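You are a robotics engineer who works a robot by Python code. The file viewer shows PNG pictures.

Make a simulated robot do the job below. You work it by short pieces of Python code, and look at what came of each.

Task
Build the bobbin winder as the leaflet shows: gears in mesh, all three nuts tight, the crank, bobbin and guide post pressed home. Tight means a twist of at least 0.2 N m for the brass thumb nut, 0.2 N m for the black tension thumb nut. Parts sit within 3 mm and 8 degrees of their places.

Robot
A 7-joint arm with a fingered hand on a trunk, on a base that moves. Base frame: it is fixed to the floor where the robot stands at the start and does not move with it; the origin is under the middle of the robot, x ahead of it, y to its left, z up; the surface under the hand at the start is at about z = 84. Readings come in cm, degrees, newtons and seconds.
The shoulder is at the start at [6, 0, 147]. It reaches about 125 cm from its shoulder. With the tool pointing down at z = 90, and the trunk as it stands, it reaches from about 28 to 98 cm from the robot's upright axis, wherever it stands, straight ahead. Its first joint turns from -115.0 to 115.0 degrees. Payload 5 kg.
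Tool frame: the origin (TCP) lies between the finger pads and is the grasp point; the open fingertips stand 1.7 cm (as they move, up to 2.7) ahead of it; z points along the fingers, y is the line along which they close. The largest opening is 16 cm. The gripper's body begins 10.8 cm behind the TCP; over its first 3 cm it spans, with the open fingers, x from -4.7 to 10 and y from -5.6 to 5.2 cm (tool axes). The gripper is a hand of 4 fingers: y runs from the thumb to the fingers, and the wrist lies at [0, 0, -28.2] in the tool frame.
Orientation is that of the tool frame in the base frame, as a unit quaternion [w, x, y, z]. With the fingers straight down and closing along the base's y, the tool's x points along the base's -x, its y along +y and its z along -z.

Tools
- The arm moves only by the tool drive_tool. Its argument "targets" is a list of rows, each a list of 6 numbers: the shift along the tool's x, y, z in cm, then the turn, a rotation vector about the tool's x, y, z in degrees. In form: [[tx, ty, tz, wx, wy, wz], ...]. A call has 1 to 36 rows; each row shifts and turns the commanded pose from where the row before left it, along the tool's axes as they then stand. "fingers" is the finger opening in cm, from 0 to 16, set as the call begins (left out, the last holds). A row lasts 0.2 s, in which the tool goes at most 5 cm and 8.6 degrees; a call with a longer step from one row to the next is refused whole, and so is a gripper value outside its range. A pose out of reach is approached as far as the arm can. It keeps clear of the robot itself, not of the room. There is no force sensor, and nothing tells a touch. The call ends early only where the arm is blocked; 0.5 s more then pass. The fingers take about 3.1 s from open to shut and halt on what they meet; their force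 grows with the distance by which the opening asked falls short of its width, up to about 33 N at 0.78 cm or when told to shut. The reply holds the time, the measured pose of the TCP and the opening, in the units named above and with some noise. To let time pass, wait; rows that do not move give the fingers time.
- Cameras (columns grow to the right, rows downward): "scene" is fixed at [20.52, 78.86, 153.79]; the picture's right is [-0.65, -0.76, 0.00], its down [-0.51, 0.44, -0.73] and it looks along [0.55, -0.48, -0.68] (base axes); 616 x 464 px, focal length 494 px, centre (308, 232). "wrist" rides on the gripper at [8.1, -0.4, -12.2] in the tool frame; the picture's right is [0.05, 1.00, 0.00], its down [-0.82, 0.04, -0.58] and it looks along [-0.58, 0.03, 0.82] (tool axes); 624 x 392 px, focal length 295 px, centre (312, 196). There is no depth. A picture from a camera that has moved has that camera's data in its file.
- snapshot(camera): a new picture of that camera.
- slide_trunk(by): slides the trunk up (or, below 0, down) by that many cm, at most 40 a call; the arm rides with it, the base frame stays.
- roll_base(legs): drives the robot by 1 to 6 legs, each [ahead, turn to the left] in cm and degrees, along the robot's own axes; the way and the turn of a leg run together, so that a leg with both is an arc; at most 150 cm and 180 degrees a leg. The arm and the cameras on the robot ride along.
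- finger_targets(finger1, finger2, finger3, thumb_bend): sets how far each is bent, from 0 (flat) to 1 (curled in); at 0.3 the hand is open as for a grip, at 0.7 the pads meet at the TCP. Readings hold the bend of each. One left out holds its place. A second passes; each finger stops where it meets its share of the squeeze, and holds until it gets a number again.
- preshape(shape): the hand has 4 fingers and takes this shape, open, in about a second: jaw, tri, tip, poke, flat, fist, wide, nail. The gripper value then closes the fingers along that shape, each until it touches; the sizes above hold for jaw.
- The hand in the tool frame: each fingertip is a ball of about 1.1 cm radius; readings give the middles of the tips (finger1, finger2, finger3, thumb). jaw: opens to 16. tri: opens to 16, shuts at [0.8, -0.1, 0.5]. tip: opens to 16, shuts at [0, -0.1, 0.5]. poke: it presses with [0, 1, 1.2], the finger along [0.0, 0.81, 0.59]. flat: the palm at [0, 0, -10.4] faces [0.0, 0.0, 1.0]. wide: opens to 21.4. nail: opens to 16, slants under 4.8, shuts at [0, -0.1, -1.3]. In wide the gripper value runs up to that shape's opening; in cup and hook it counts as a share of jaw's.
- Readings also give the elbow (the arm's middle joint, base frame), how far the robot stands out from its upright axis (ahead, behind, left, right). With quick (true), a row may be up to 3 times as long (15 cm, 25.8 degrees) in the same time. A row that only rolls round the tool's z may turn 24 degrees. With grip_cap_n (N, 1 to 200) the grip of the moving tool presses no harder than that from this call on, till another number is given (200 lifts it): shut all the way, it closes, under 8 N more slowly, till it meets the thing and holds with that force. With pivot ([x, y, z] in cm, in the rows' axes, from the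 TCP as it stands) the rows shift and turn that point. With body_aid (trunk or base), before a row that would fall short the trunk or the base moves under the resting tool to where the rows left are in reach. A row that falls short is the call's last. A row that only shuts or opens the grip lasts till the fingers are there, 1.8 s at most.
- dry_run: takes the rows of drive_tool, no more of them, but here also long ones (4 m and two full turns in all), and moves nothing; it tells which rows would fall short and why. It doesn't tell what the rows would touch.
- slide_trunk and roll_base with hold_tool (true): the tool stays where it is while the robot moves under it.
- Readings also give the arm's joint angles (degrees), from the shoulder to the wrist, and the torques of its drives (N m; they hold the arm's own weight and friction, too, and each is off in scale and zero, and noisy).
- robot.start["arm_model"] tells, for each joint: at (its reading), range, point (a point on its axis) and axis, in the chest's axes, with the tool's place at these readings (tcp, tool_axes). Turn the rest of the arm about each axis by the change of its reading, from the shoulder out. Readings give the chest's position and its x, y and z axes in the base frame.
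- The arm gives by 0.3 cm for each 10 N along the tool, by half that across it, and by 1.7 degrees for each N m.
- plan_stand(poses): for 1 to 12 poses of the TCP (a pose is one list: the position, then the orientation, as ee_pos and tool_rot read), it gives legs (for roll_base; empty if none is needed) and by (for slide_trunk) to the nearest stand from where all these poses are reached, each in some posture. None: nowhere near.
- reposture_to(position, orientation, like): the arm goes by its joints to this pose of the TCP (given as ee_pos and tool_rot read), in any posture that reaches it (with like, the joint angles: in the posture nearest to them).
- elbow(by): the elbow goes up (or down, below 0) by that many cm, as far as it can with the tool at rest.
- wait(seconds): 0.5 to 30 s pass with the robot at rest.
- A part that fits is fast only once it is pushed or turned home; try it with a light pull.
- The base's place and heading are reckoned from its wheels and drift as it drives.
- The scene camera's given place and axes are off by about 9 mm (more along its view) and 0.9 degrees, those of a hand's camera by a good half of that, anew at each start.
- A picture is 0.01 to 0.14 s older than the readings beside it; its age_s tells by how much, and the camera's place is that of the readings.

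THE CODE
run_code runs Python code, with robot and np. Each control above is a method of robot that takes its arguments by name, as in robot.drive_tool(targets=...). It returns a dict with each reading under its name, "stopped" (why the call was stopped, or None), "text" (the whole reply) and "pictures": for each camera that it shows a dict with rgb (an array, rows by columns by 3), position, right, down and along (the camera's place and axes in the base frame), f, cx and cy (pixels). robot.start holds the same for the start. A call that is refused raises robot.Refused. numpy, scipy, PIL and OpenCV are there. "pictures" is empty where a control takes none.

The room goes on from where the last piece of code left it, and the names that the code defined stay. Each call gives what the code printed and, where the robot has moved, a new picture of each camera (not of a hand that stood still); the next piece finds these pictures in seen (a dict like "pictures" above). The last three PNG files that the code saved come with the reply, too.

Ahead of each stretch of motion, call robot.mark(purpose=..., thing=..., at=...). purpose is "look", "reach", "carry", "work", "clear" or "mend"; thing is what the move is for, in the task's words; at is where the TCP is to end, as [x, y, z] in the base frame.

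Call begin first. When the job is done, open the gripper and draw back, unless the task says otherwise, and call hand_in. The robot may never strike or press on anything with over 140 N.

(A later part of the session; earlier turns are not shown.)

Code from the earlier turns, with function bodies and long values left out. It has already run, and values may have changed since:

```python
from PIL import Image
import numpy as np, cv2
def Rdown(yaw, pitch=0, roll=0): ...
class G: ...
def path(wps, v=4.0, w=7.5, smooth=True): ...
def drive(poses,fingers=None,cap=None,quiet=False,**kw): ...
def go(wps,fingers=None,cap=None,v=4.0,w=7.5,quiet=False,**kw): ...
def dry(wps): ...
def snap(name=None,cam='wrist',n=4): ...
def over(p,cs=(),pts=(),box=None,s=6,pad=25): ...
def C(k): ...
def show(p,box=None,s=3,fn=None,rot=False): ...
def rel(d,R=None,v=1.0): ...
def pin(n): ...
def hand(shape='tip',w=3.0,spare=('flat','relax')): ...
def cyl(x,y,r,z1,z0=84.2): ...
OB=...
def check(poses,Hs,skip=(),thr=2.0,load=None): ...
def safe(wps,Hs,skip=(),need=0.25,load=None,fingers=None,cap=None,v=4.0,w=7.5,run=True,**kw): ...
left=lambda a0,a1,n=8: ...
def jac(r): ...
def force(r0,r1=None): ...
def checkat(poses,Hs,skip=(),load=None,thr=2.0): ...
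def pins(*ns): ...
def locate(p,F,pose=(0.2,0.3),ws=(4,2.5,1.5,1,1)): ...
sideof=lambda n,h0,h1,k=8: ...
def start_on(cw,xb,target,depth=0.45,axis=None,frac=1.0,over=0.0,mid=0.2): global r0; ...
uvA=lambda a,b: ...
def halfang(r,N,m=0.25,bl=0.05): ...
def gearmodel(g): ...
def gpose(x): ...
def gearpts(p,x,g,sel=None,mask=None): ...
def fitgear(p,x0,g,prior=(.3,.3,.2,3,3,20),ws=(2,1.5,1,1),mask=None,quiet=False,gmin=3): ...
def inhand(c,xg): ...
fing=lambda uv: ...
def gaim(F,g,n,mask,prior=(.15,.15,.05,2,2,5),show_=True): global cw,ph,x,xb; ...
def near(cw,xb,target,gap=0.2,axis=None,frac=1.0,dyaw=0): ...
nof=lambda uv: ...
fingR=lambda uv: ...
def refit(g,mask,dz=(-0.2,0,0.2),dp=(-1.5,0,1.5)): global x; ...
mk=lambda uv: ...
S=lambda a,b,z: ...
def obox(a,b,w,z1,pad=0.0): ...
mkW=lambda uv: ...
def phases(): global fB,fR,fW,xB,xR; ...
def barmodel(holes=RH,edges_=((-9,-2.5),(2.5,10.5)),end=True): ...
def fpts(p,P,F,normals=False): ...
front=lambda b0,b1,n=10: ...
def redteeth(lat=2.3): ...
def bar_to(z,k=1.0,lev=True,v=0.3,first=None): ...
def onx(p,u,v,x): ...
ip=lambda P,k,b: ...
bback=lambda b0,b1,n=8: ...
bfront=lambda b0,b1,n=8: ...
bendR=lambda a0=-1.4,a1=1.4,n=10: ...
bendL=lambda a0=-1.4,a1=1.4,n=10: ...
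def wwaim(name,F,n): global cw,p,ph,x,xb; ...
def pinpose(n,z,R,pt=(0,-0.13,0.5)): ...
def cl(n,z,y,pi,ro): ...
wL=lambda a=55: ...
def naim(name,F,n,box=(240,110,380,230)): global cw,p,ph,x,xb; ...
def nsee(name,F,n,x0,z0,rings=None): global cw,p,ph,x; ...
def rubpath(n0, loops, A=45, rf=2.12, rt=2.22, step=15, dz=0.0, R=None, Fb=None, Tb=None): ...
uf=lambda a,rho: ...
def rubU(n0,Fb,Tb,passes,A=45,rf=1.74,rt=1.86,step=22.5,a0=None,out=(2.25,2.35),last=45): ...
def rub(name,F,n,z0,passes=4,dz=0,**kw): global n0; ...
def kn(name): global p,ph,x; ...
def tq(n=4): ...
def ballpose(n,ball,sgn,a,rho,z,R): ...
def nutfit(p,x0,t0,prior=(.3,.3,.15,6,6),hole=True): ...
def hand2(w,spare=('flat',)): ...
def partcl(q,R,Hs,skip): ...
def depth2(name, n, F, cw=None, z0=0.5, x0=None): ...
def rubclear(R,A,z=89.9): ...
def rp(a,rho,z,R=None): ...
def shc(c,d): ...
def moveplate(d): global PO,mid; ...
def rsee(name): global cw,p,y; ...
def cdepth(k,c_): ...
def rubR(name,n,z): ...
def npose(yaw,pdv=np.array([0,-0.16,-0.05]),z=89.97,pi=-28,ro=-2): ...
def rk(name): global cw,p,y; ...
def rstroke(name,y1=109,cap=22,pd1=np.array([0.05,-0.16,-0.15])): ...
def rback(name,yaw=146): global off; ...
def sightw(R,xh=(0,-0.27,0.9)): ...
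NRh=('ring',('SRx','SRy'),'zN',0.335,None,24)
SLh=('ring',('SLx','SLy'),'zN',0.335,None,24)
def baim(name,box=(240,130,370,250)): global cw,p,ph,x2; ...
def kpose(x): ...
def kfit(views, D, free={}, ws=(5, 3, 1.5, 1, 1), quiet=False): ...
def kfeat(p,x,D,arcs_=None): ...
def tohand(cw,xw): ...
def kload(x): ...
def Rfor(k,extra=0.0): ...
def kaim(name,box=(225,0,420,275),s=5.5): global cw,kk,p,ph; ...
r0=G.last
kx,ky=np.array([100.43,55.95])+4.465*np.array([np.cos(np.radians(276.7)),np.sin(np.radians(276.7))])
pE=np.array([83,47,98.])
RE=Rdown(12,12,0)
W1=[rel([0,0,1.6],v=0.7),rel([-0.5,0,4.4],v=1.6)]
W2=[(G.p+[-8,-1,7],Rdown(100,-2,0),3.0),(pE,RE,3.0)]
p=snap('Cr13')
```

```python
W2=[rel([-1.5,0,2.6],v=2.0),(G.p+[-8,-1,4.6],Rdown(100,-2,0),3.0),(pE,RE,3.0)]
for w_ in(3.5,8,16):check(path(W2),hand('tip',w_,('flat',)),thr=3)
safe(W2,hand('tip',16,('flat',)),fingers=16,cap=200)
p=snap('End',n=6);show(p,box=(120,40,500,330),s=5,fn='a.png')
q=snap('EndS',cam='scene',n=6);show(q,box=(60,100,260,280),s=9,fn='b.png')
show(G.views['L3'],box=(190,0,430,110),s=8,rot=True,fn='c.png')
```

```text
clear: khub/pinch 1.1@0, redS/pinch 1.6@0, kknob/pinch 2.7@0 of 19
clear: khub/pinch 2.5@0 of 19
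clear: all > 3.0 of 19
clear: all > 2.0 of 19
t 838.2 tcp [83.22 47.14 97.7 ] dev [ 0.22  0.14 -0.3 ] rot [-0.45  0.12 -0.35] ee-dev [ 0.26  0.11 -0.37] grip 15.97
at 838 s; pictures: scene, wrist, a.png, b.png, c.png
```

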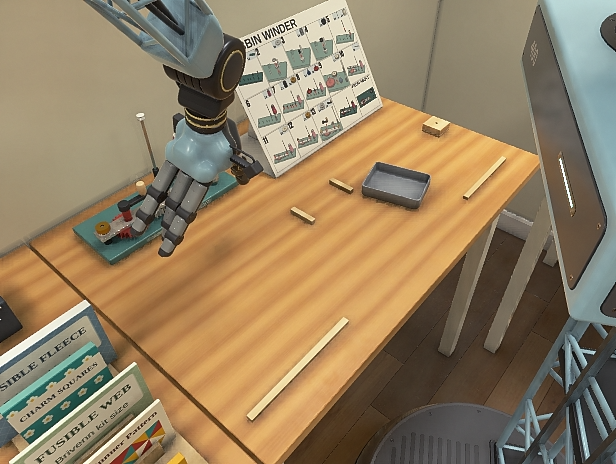

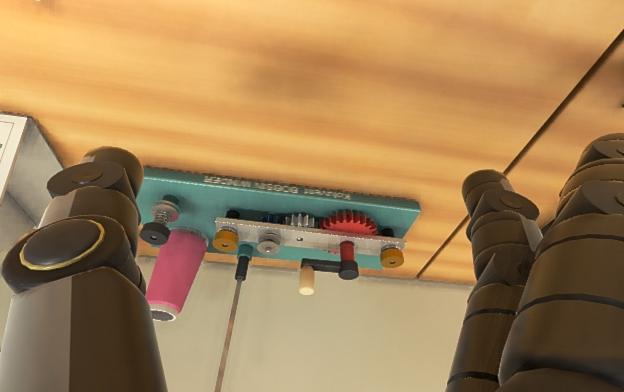

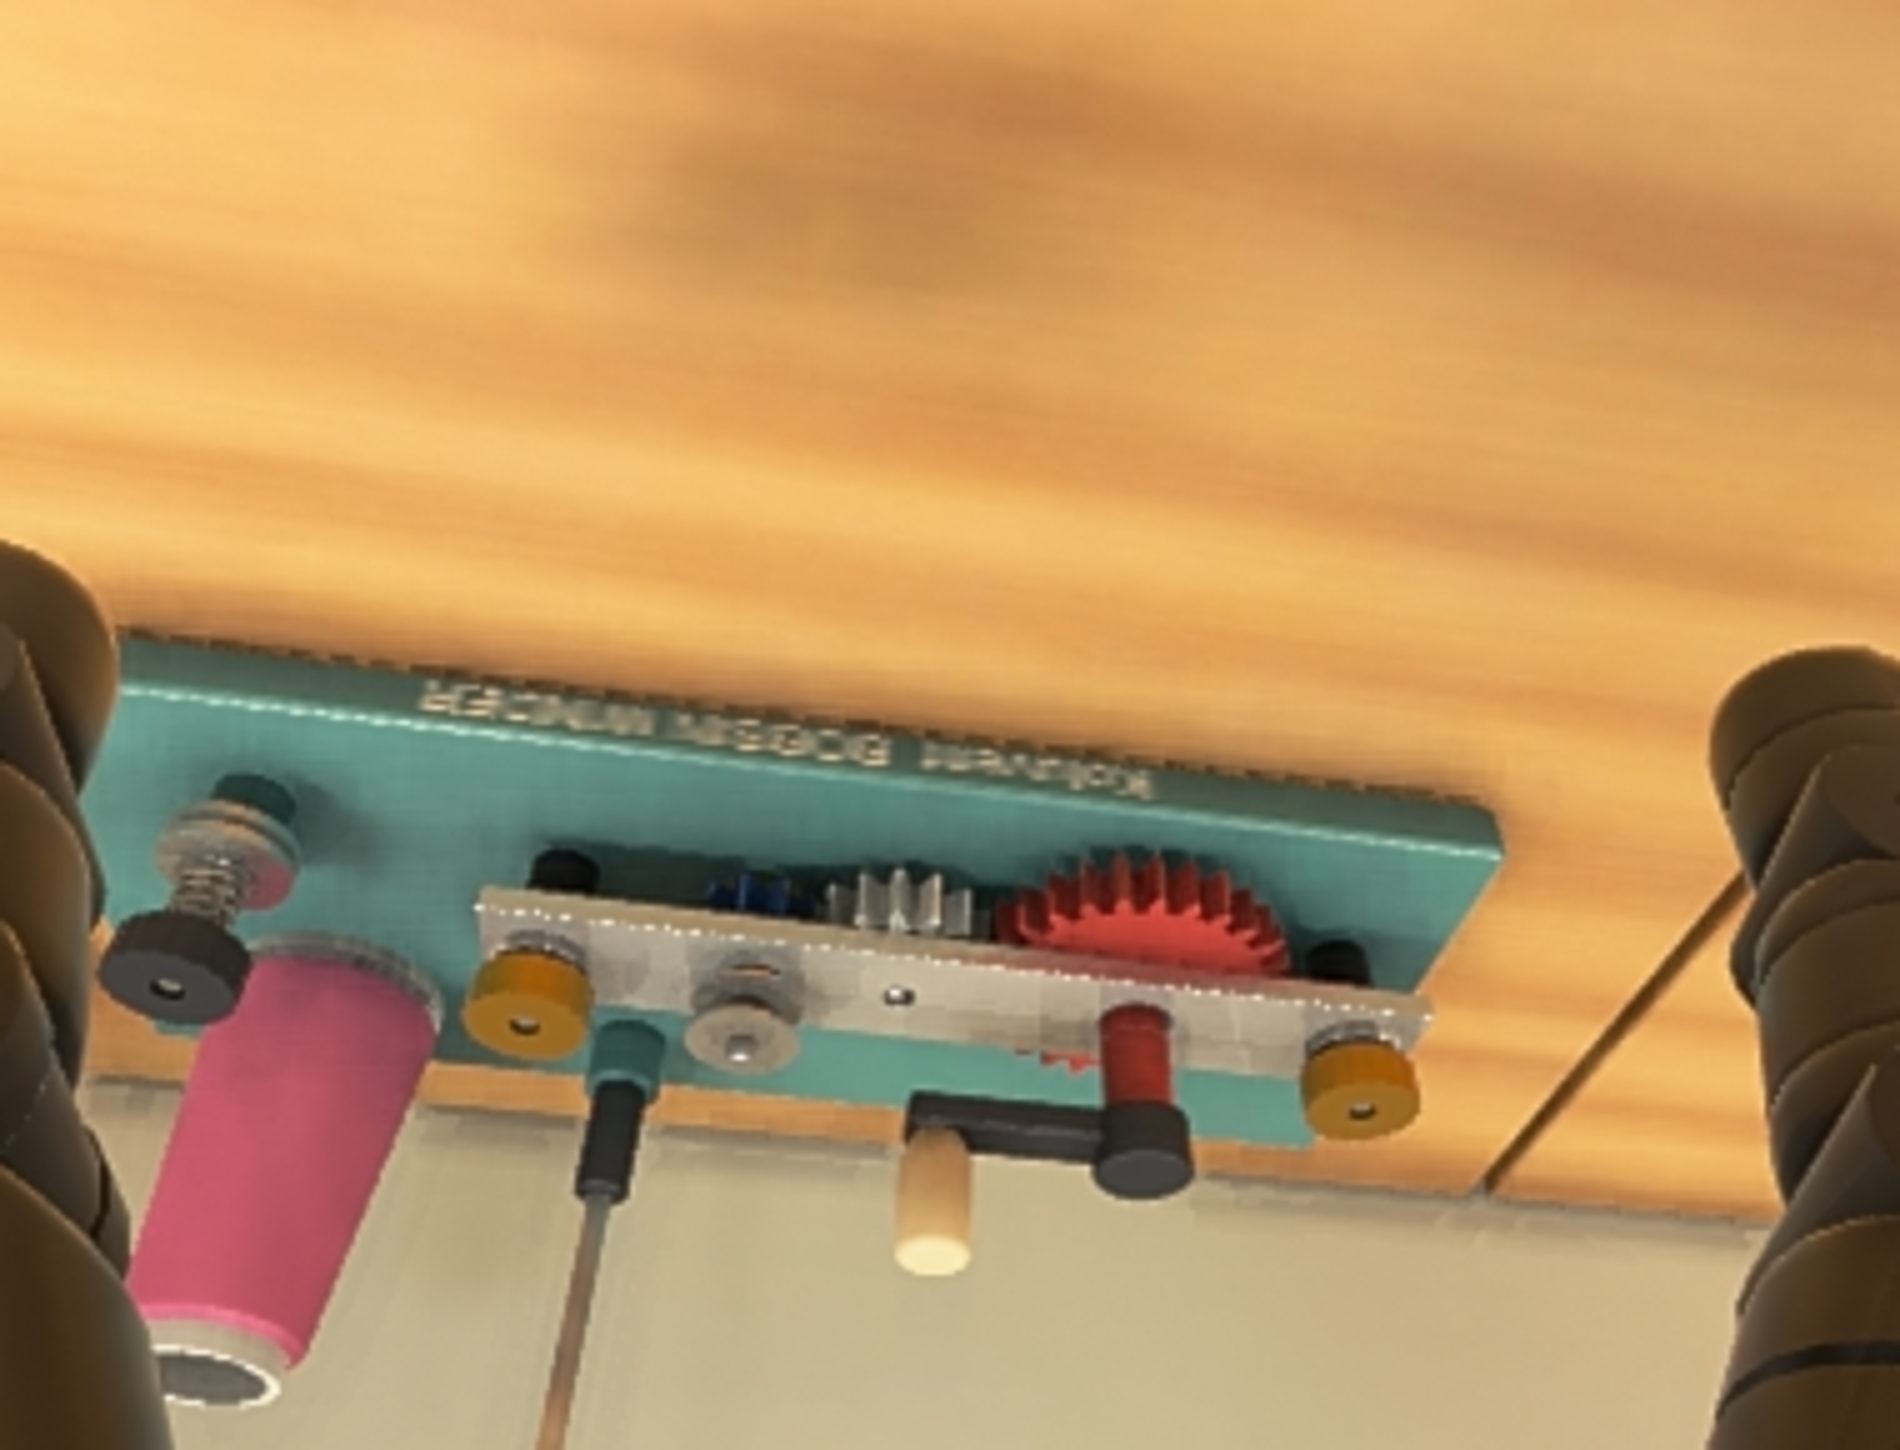

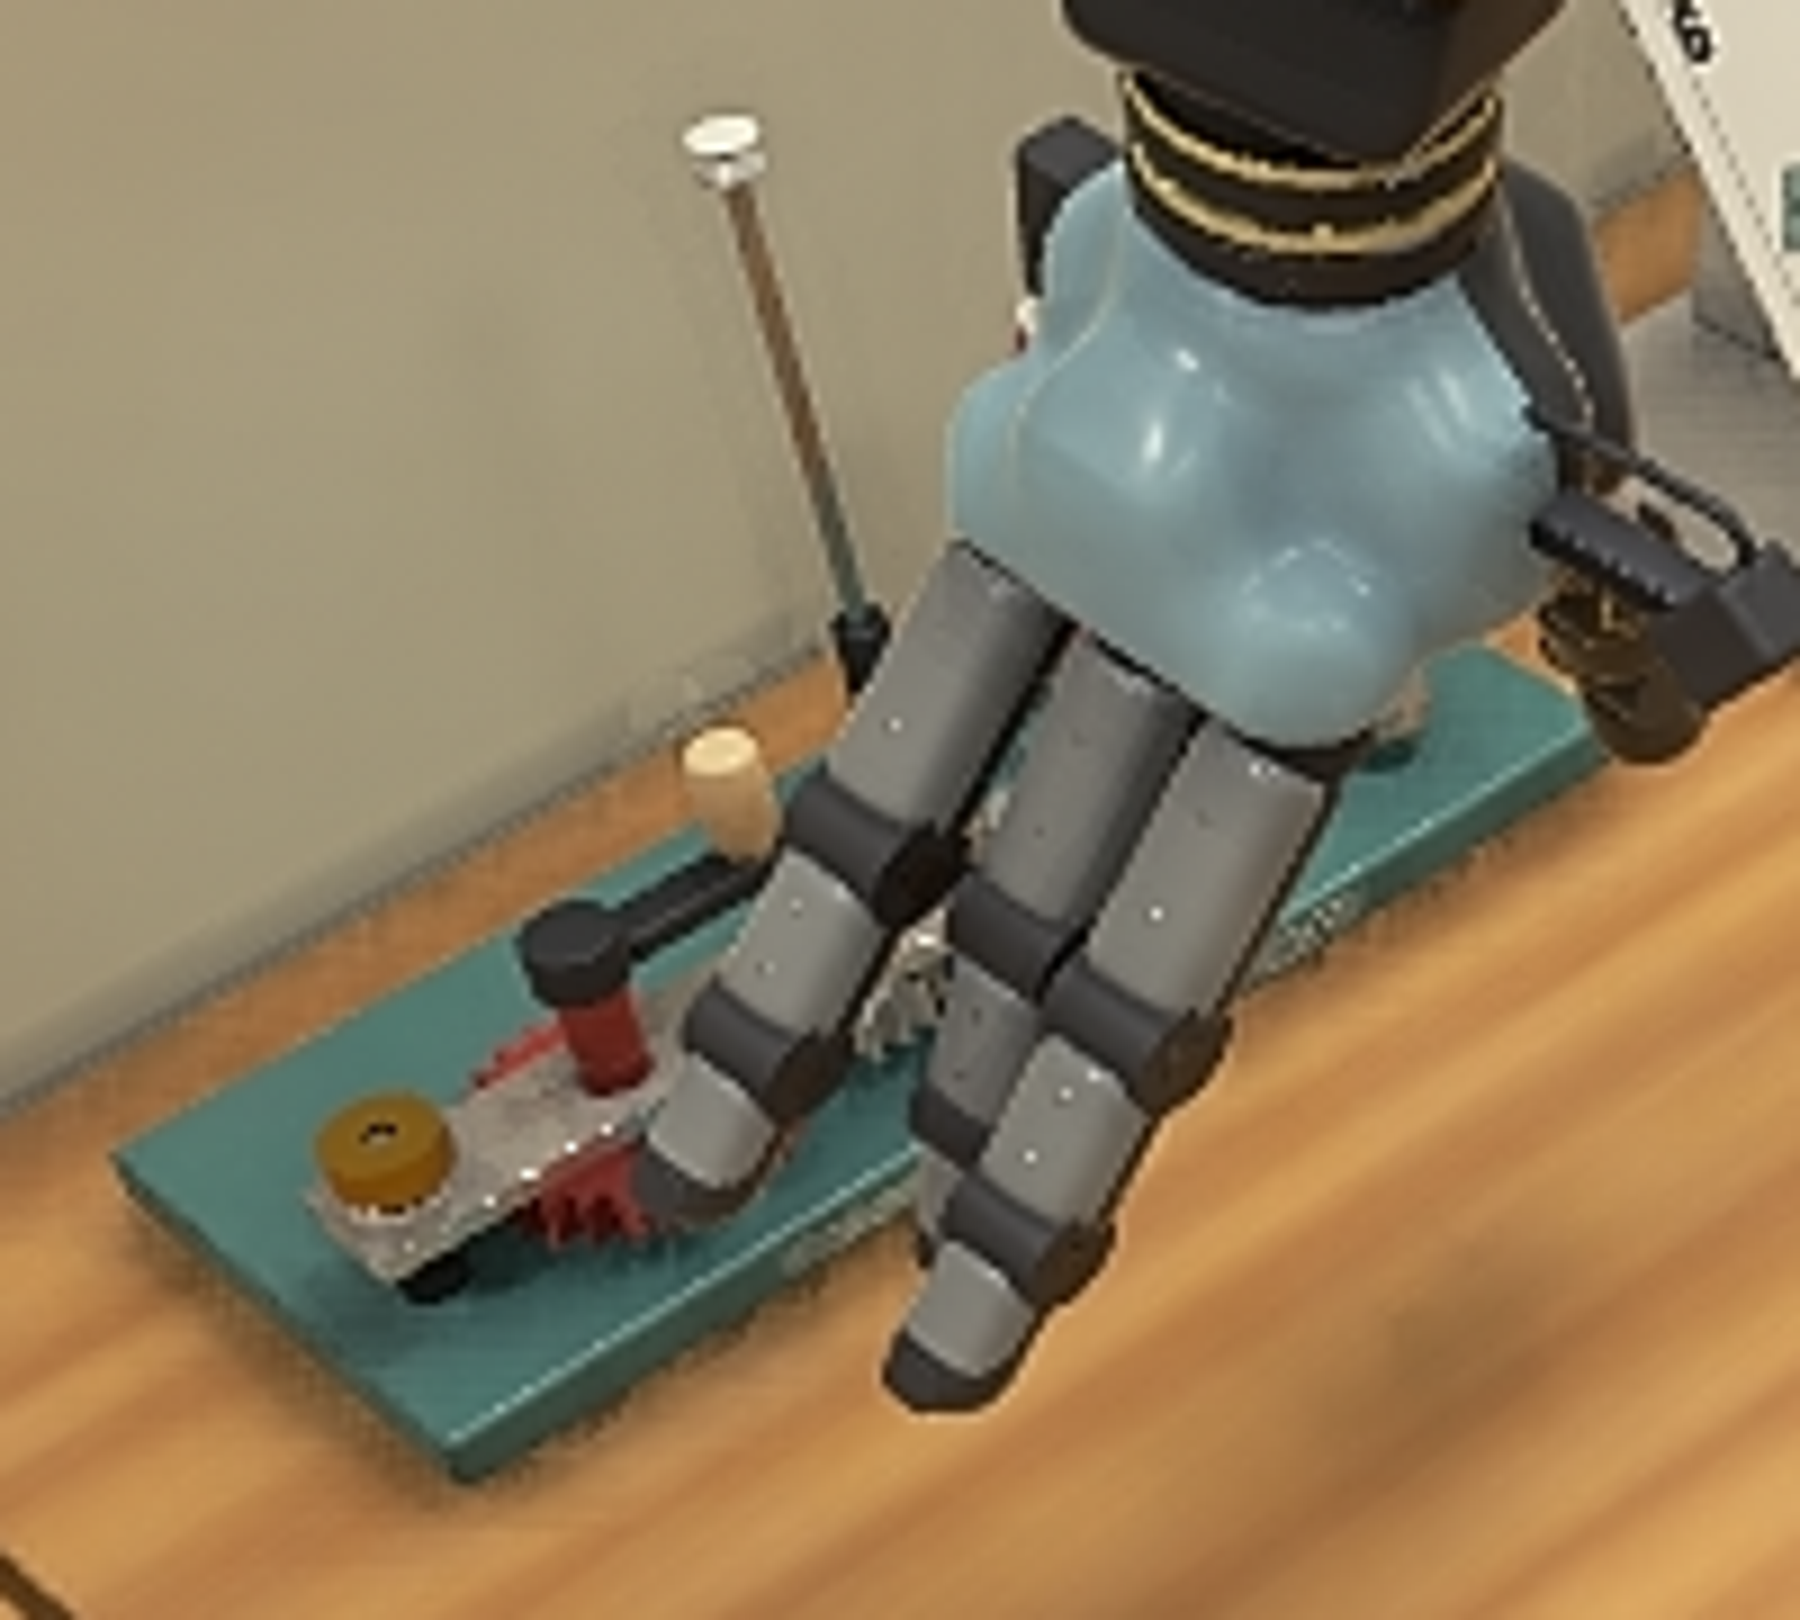

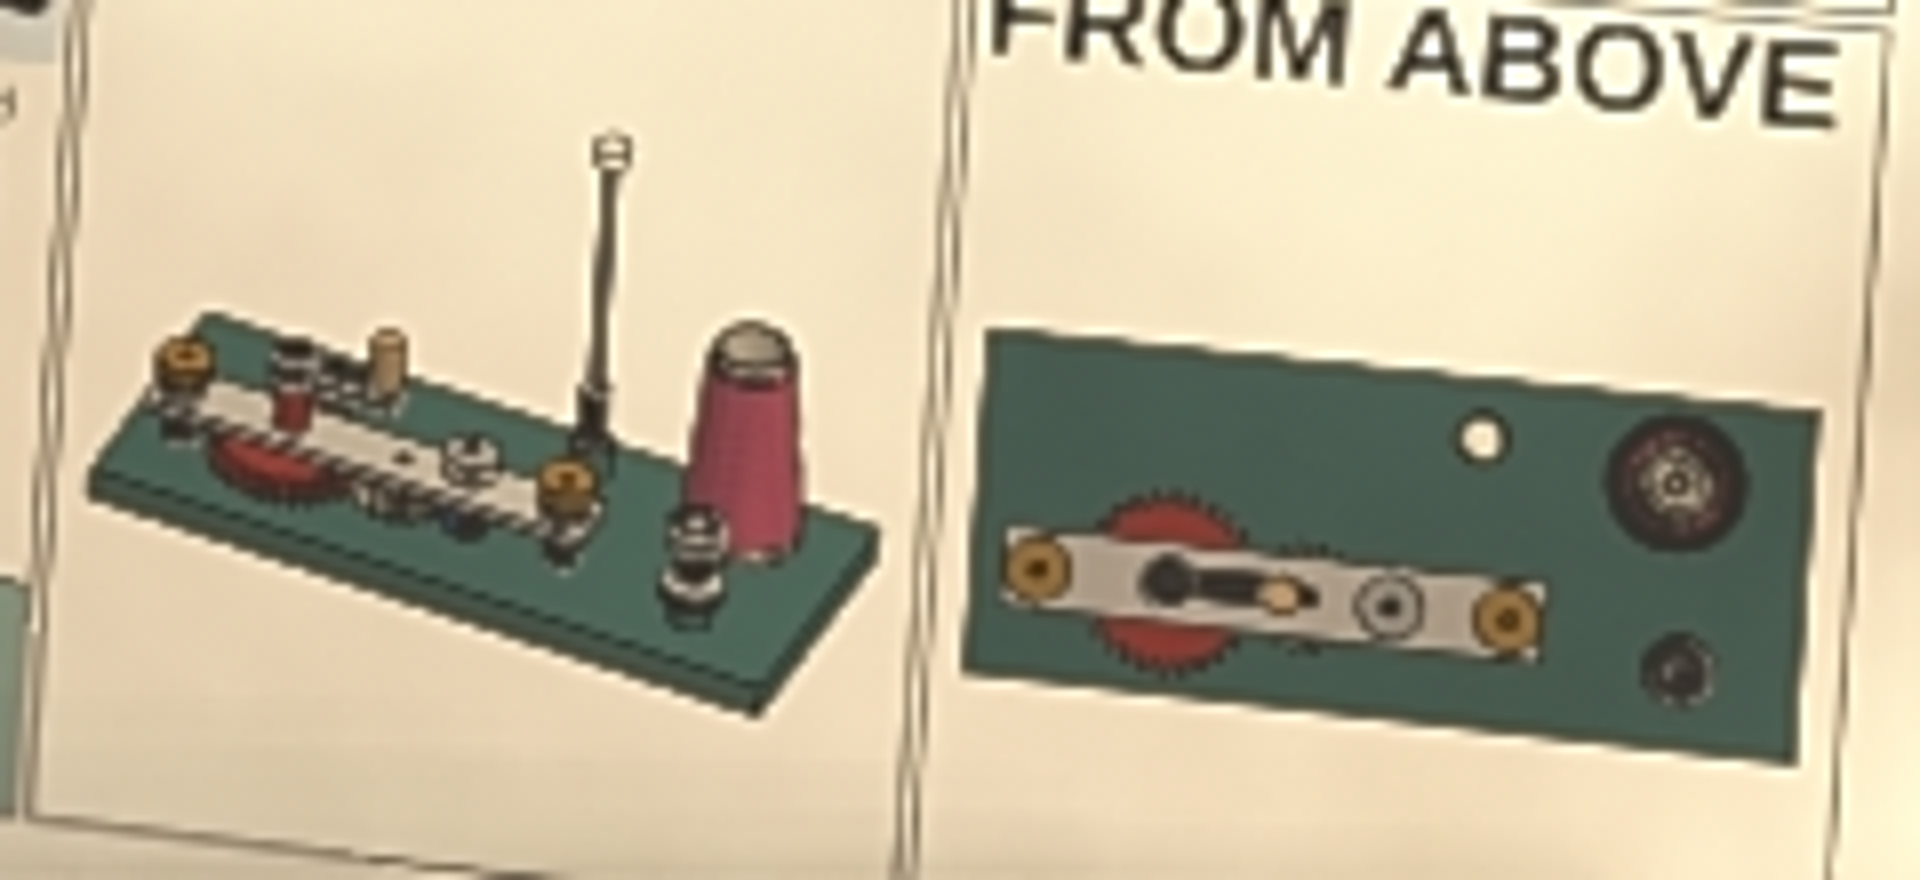

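```python
c=C(p)
FE=[SLh,NRh,('ring',('Tx','Ty'),'zn','rnh',None,24),bback(2,3,3),bback(7,11,6),bfront(-1,20,20),left(-4,-2,3),bendR(-1.3,-0.5,3)]
cw=locate(p,FE,pose=(0.3,0.3),ws=(3,2,1.5,1,1))
cs=[np.r_[101.43,47.12,89.98,1.26],np.r_[101.43,47.12,88.92,1.26],np.r_[100.43,55.95,92.38,1.1],np.r_[100.43,55.95,91.18,1.1],np.r_[pin('SR')[:2],90.2,1.31],np.r_[pin('SL')[:2],90.2,1.31],np.r_[pin('T')[:2],91.06,1.3]]
over(cw,cs,box=(130,190,420,300),s=6.5).rotate(180).save('a.png')
s0=robot.start['pictures']['scene']['rgb'];W=Image.new('RGB',(1848,696));W.paste(show(s0,s=1.5),(0,0));W.paste(show(q,s=1.5),(924,0));W.save('b.png')
show(p,box=(240,195,390,260),s=12,rot=True,fn='c.png')
```

```text
view [0.119, -0.201, 0.087, -0.081, 0.14, 0.349] sd [0.08, 0.13, 0.1, 0.11, 0.21, 0.18]
at 838 s; pictures: a.png, b.png, c.png
```

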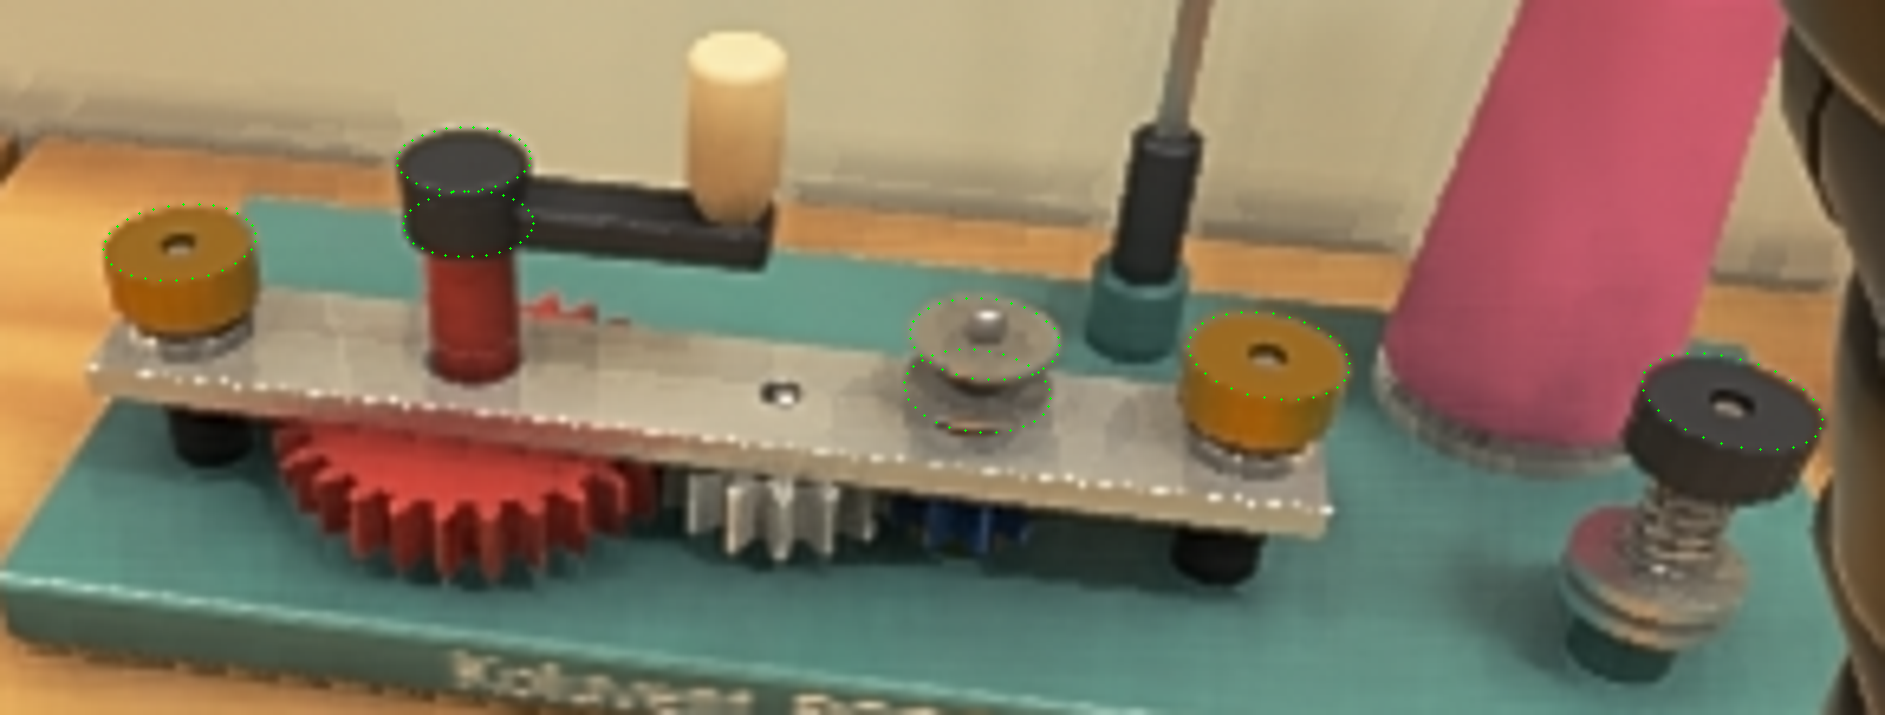

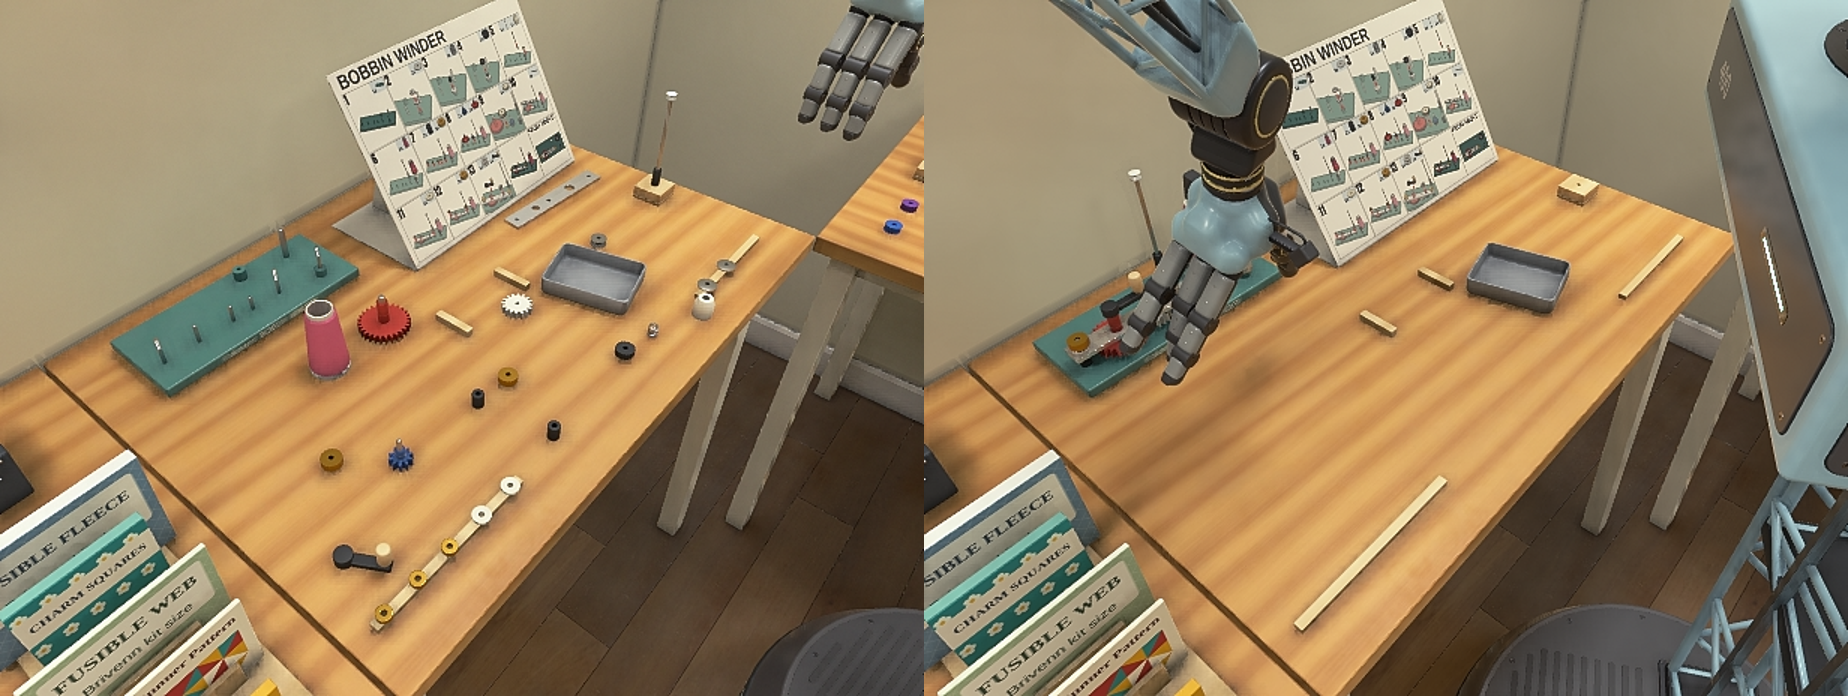

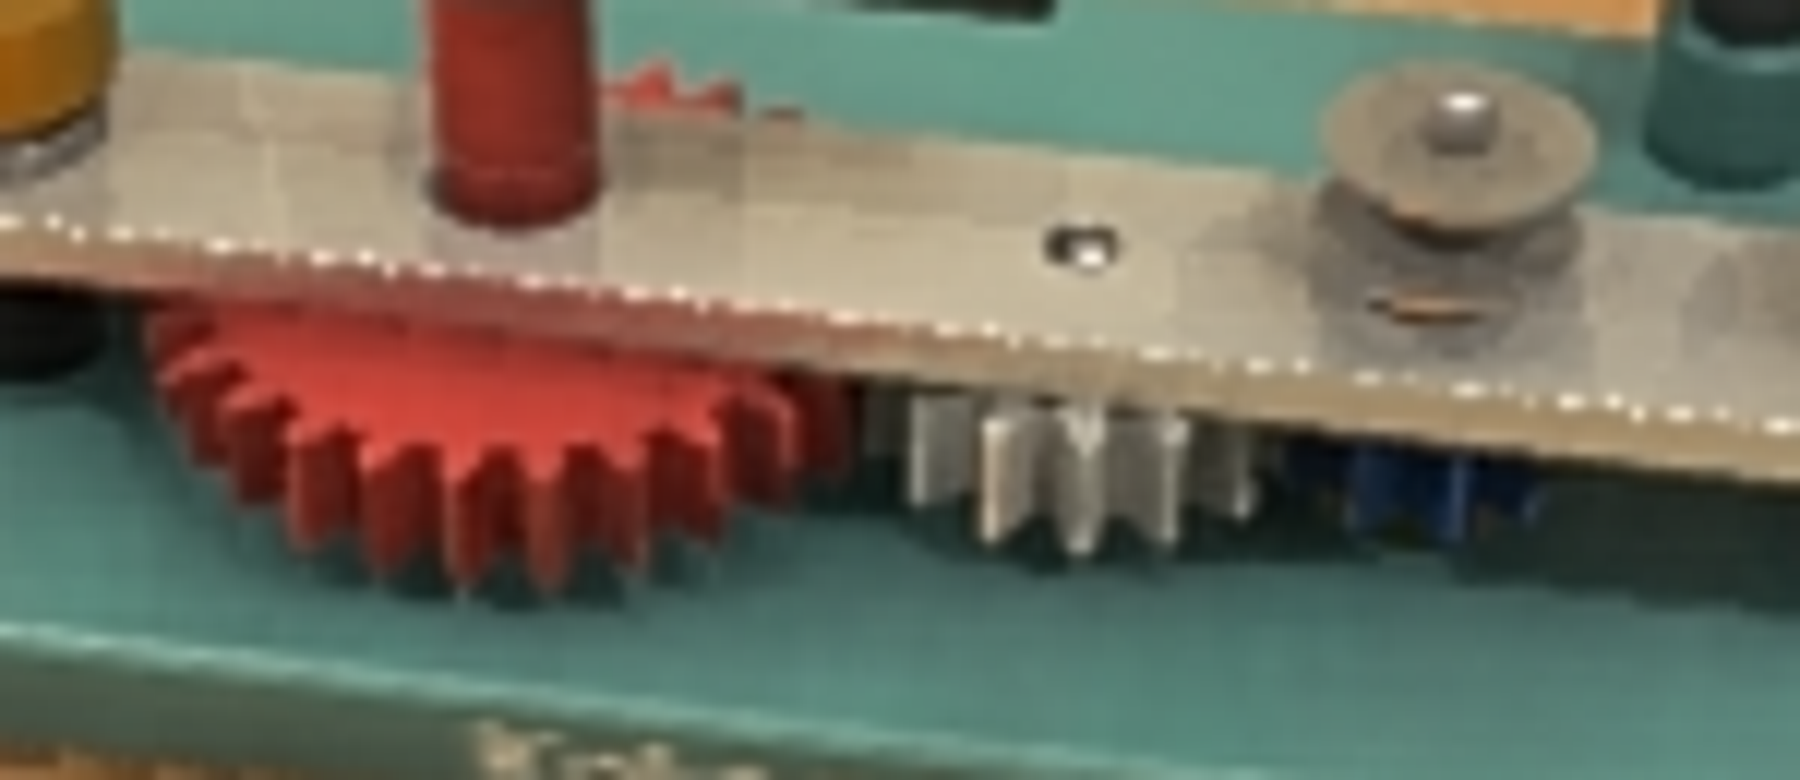

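Request:
hand_in()

```text
Handed in.
```

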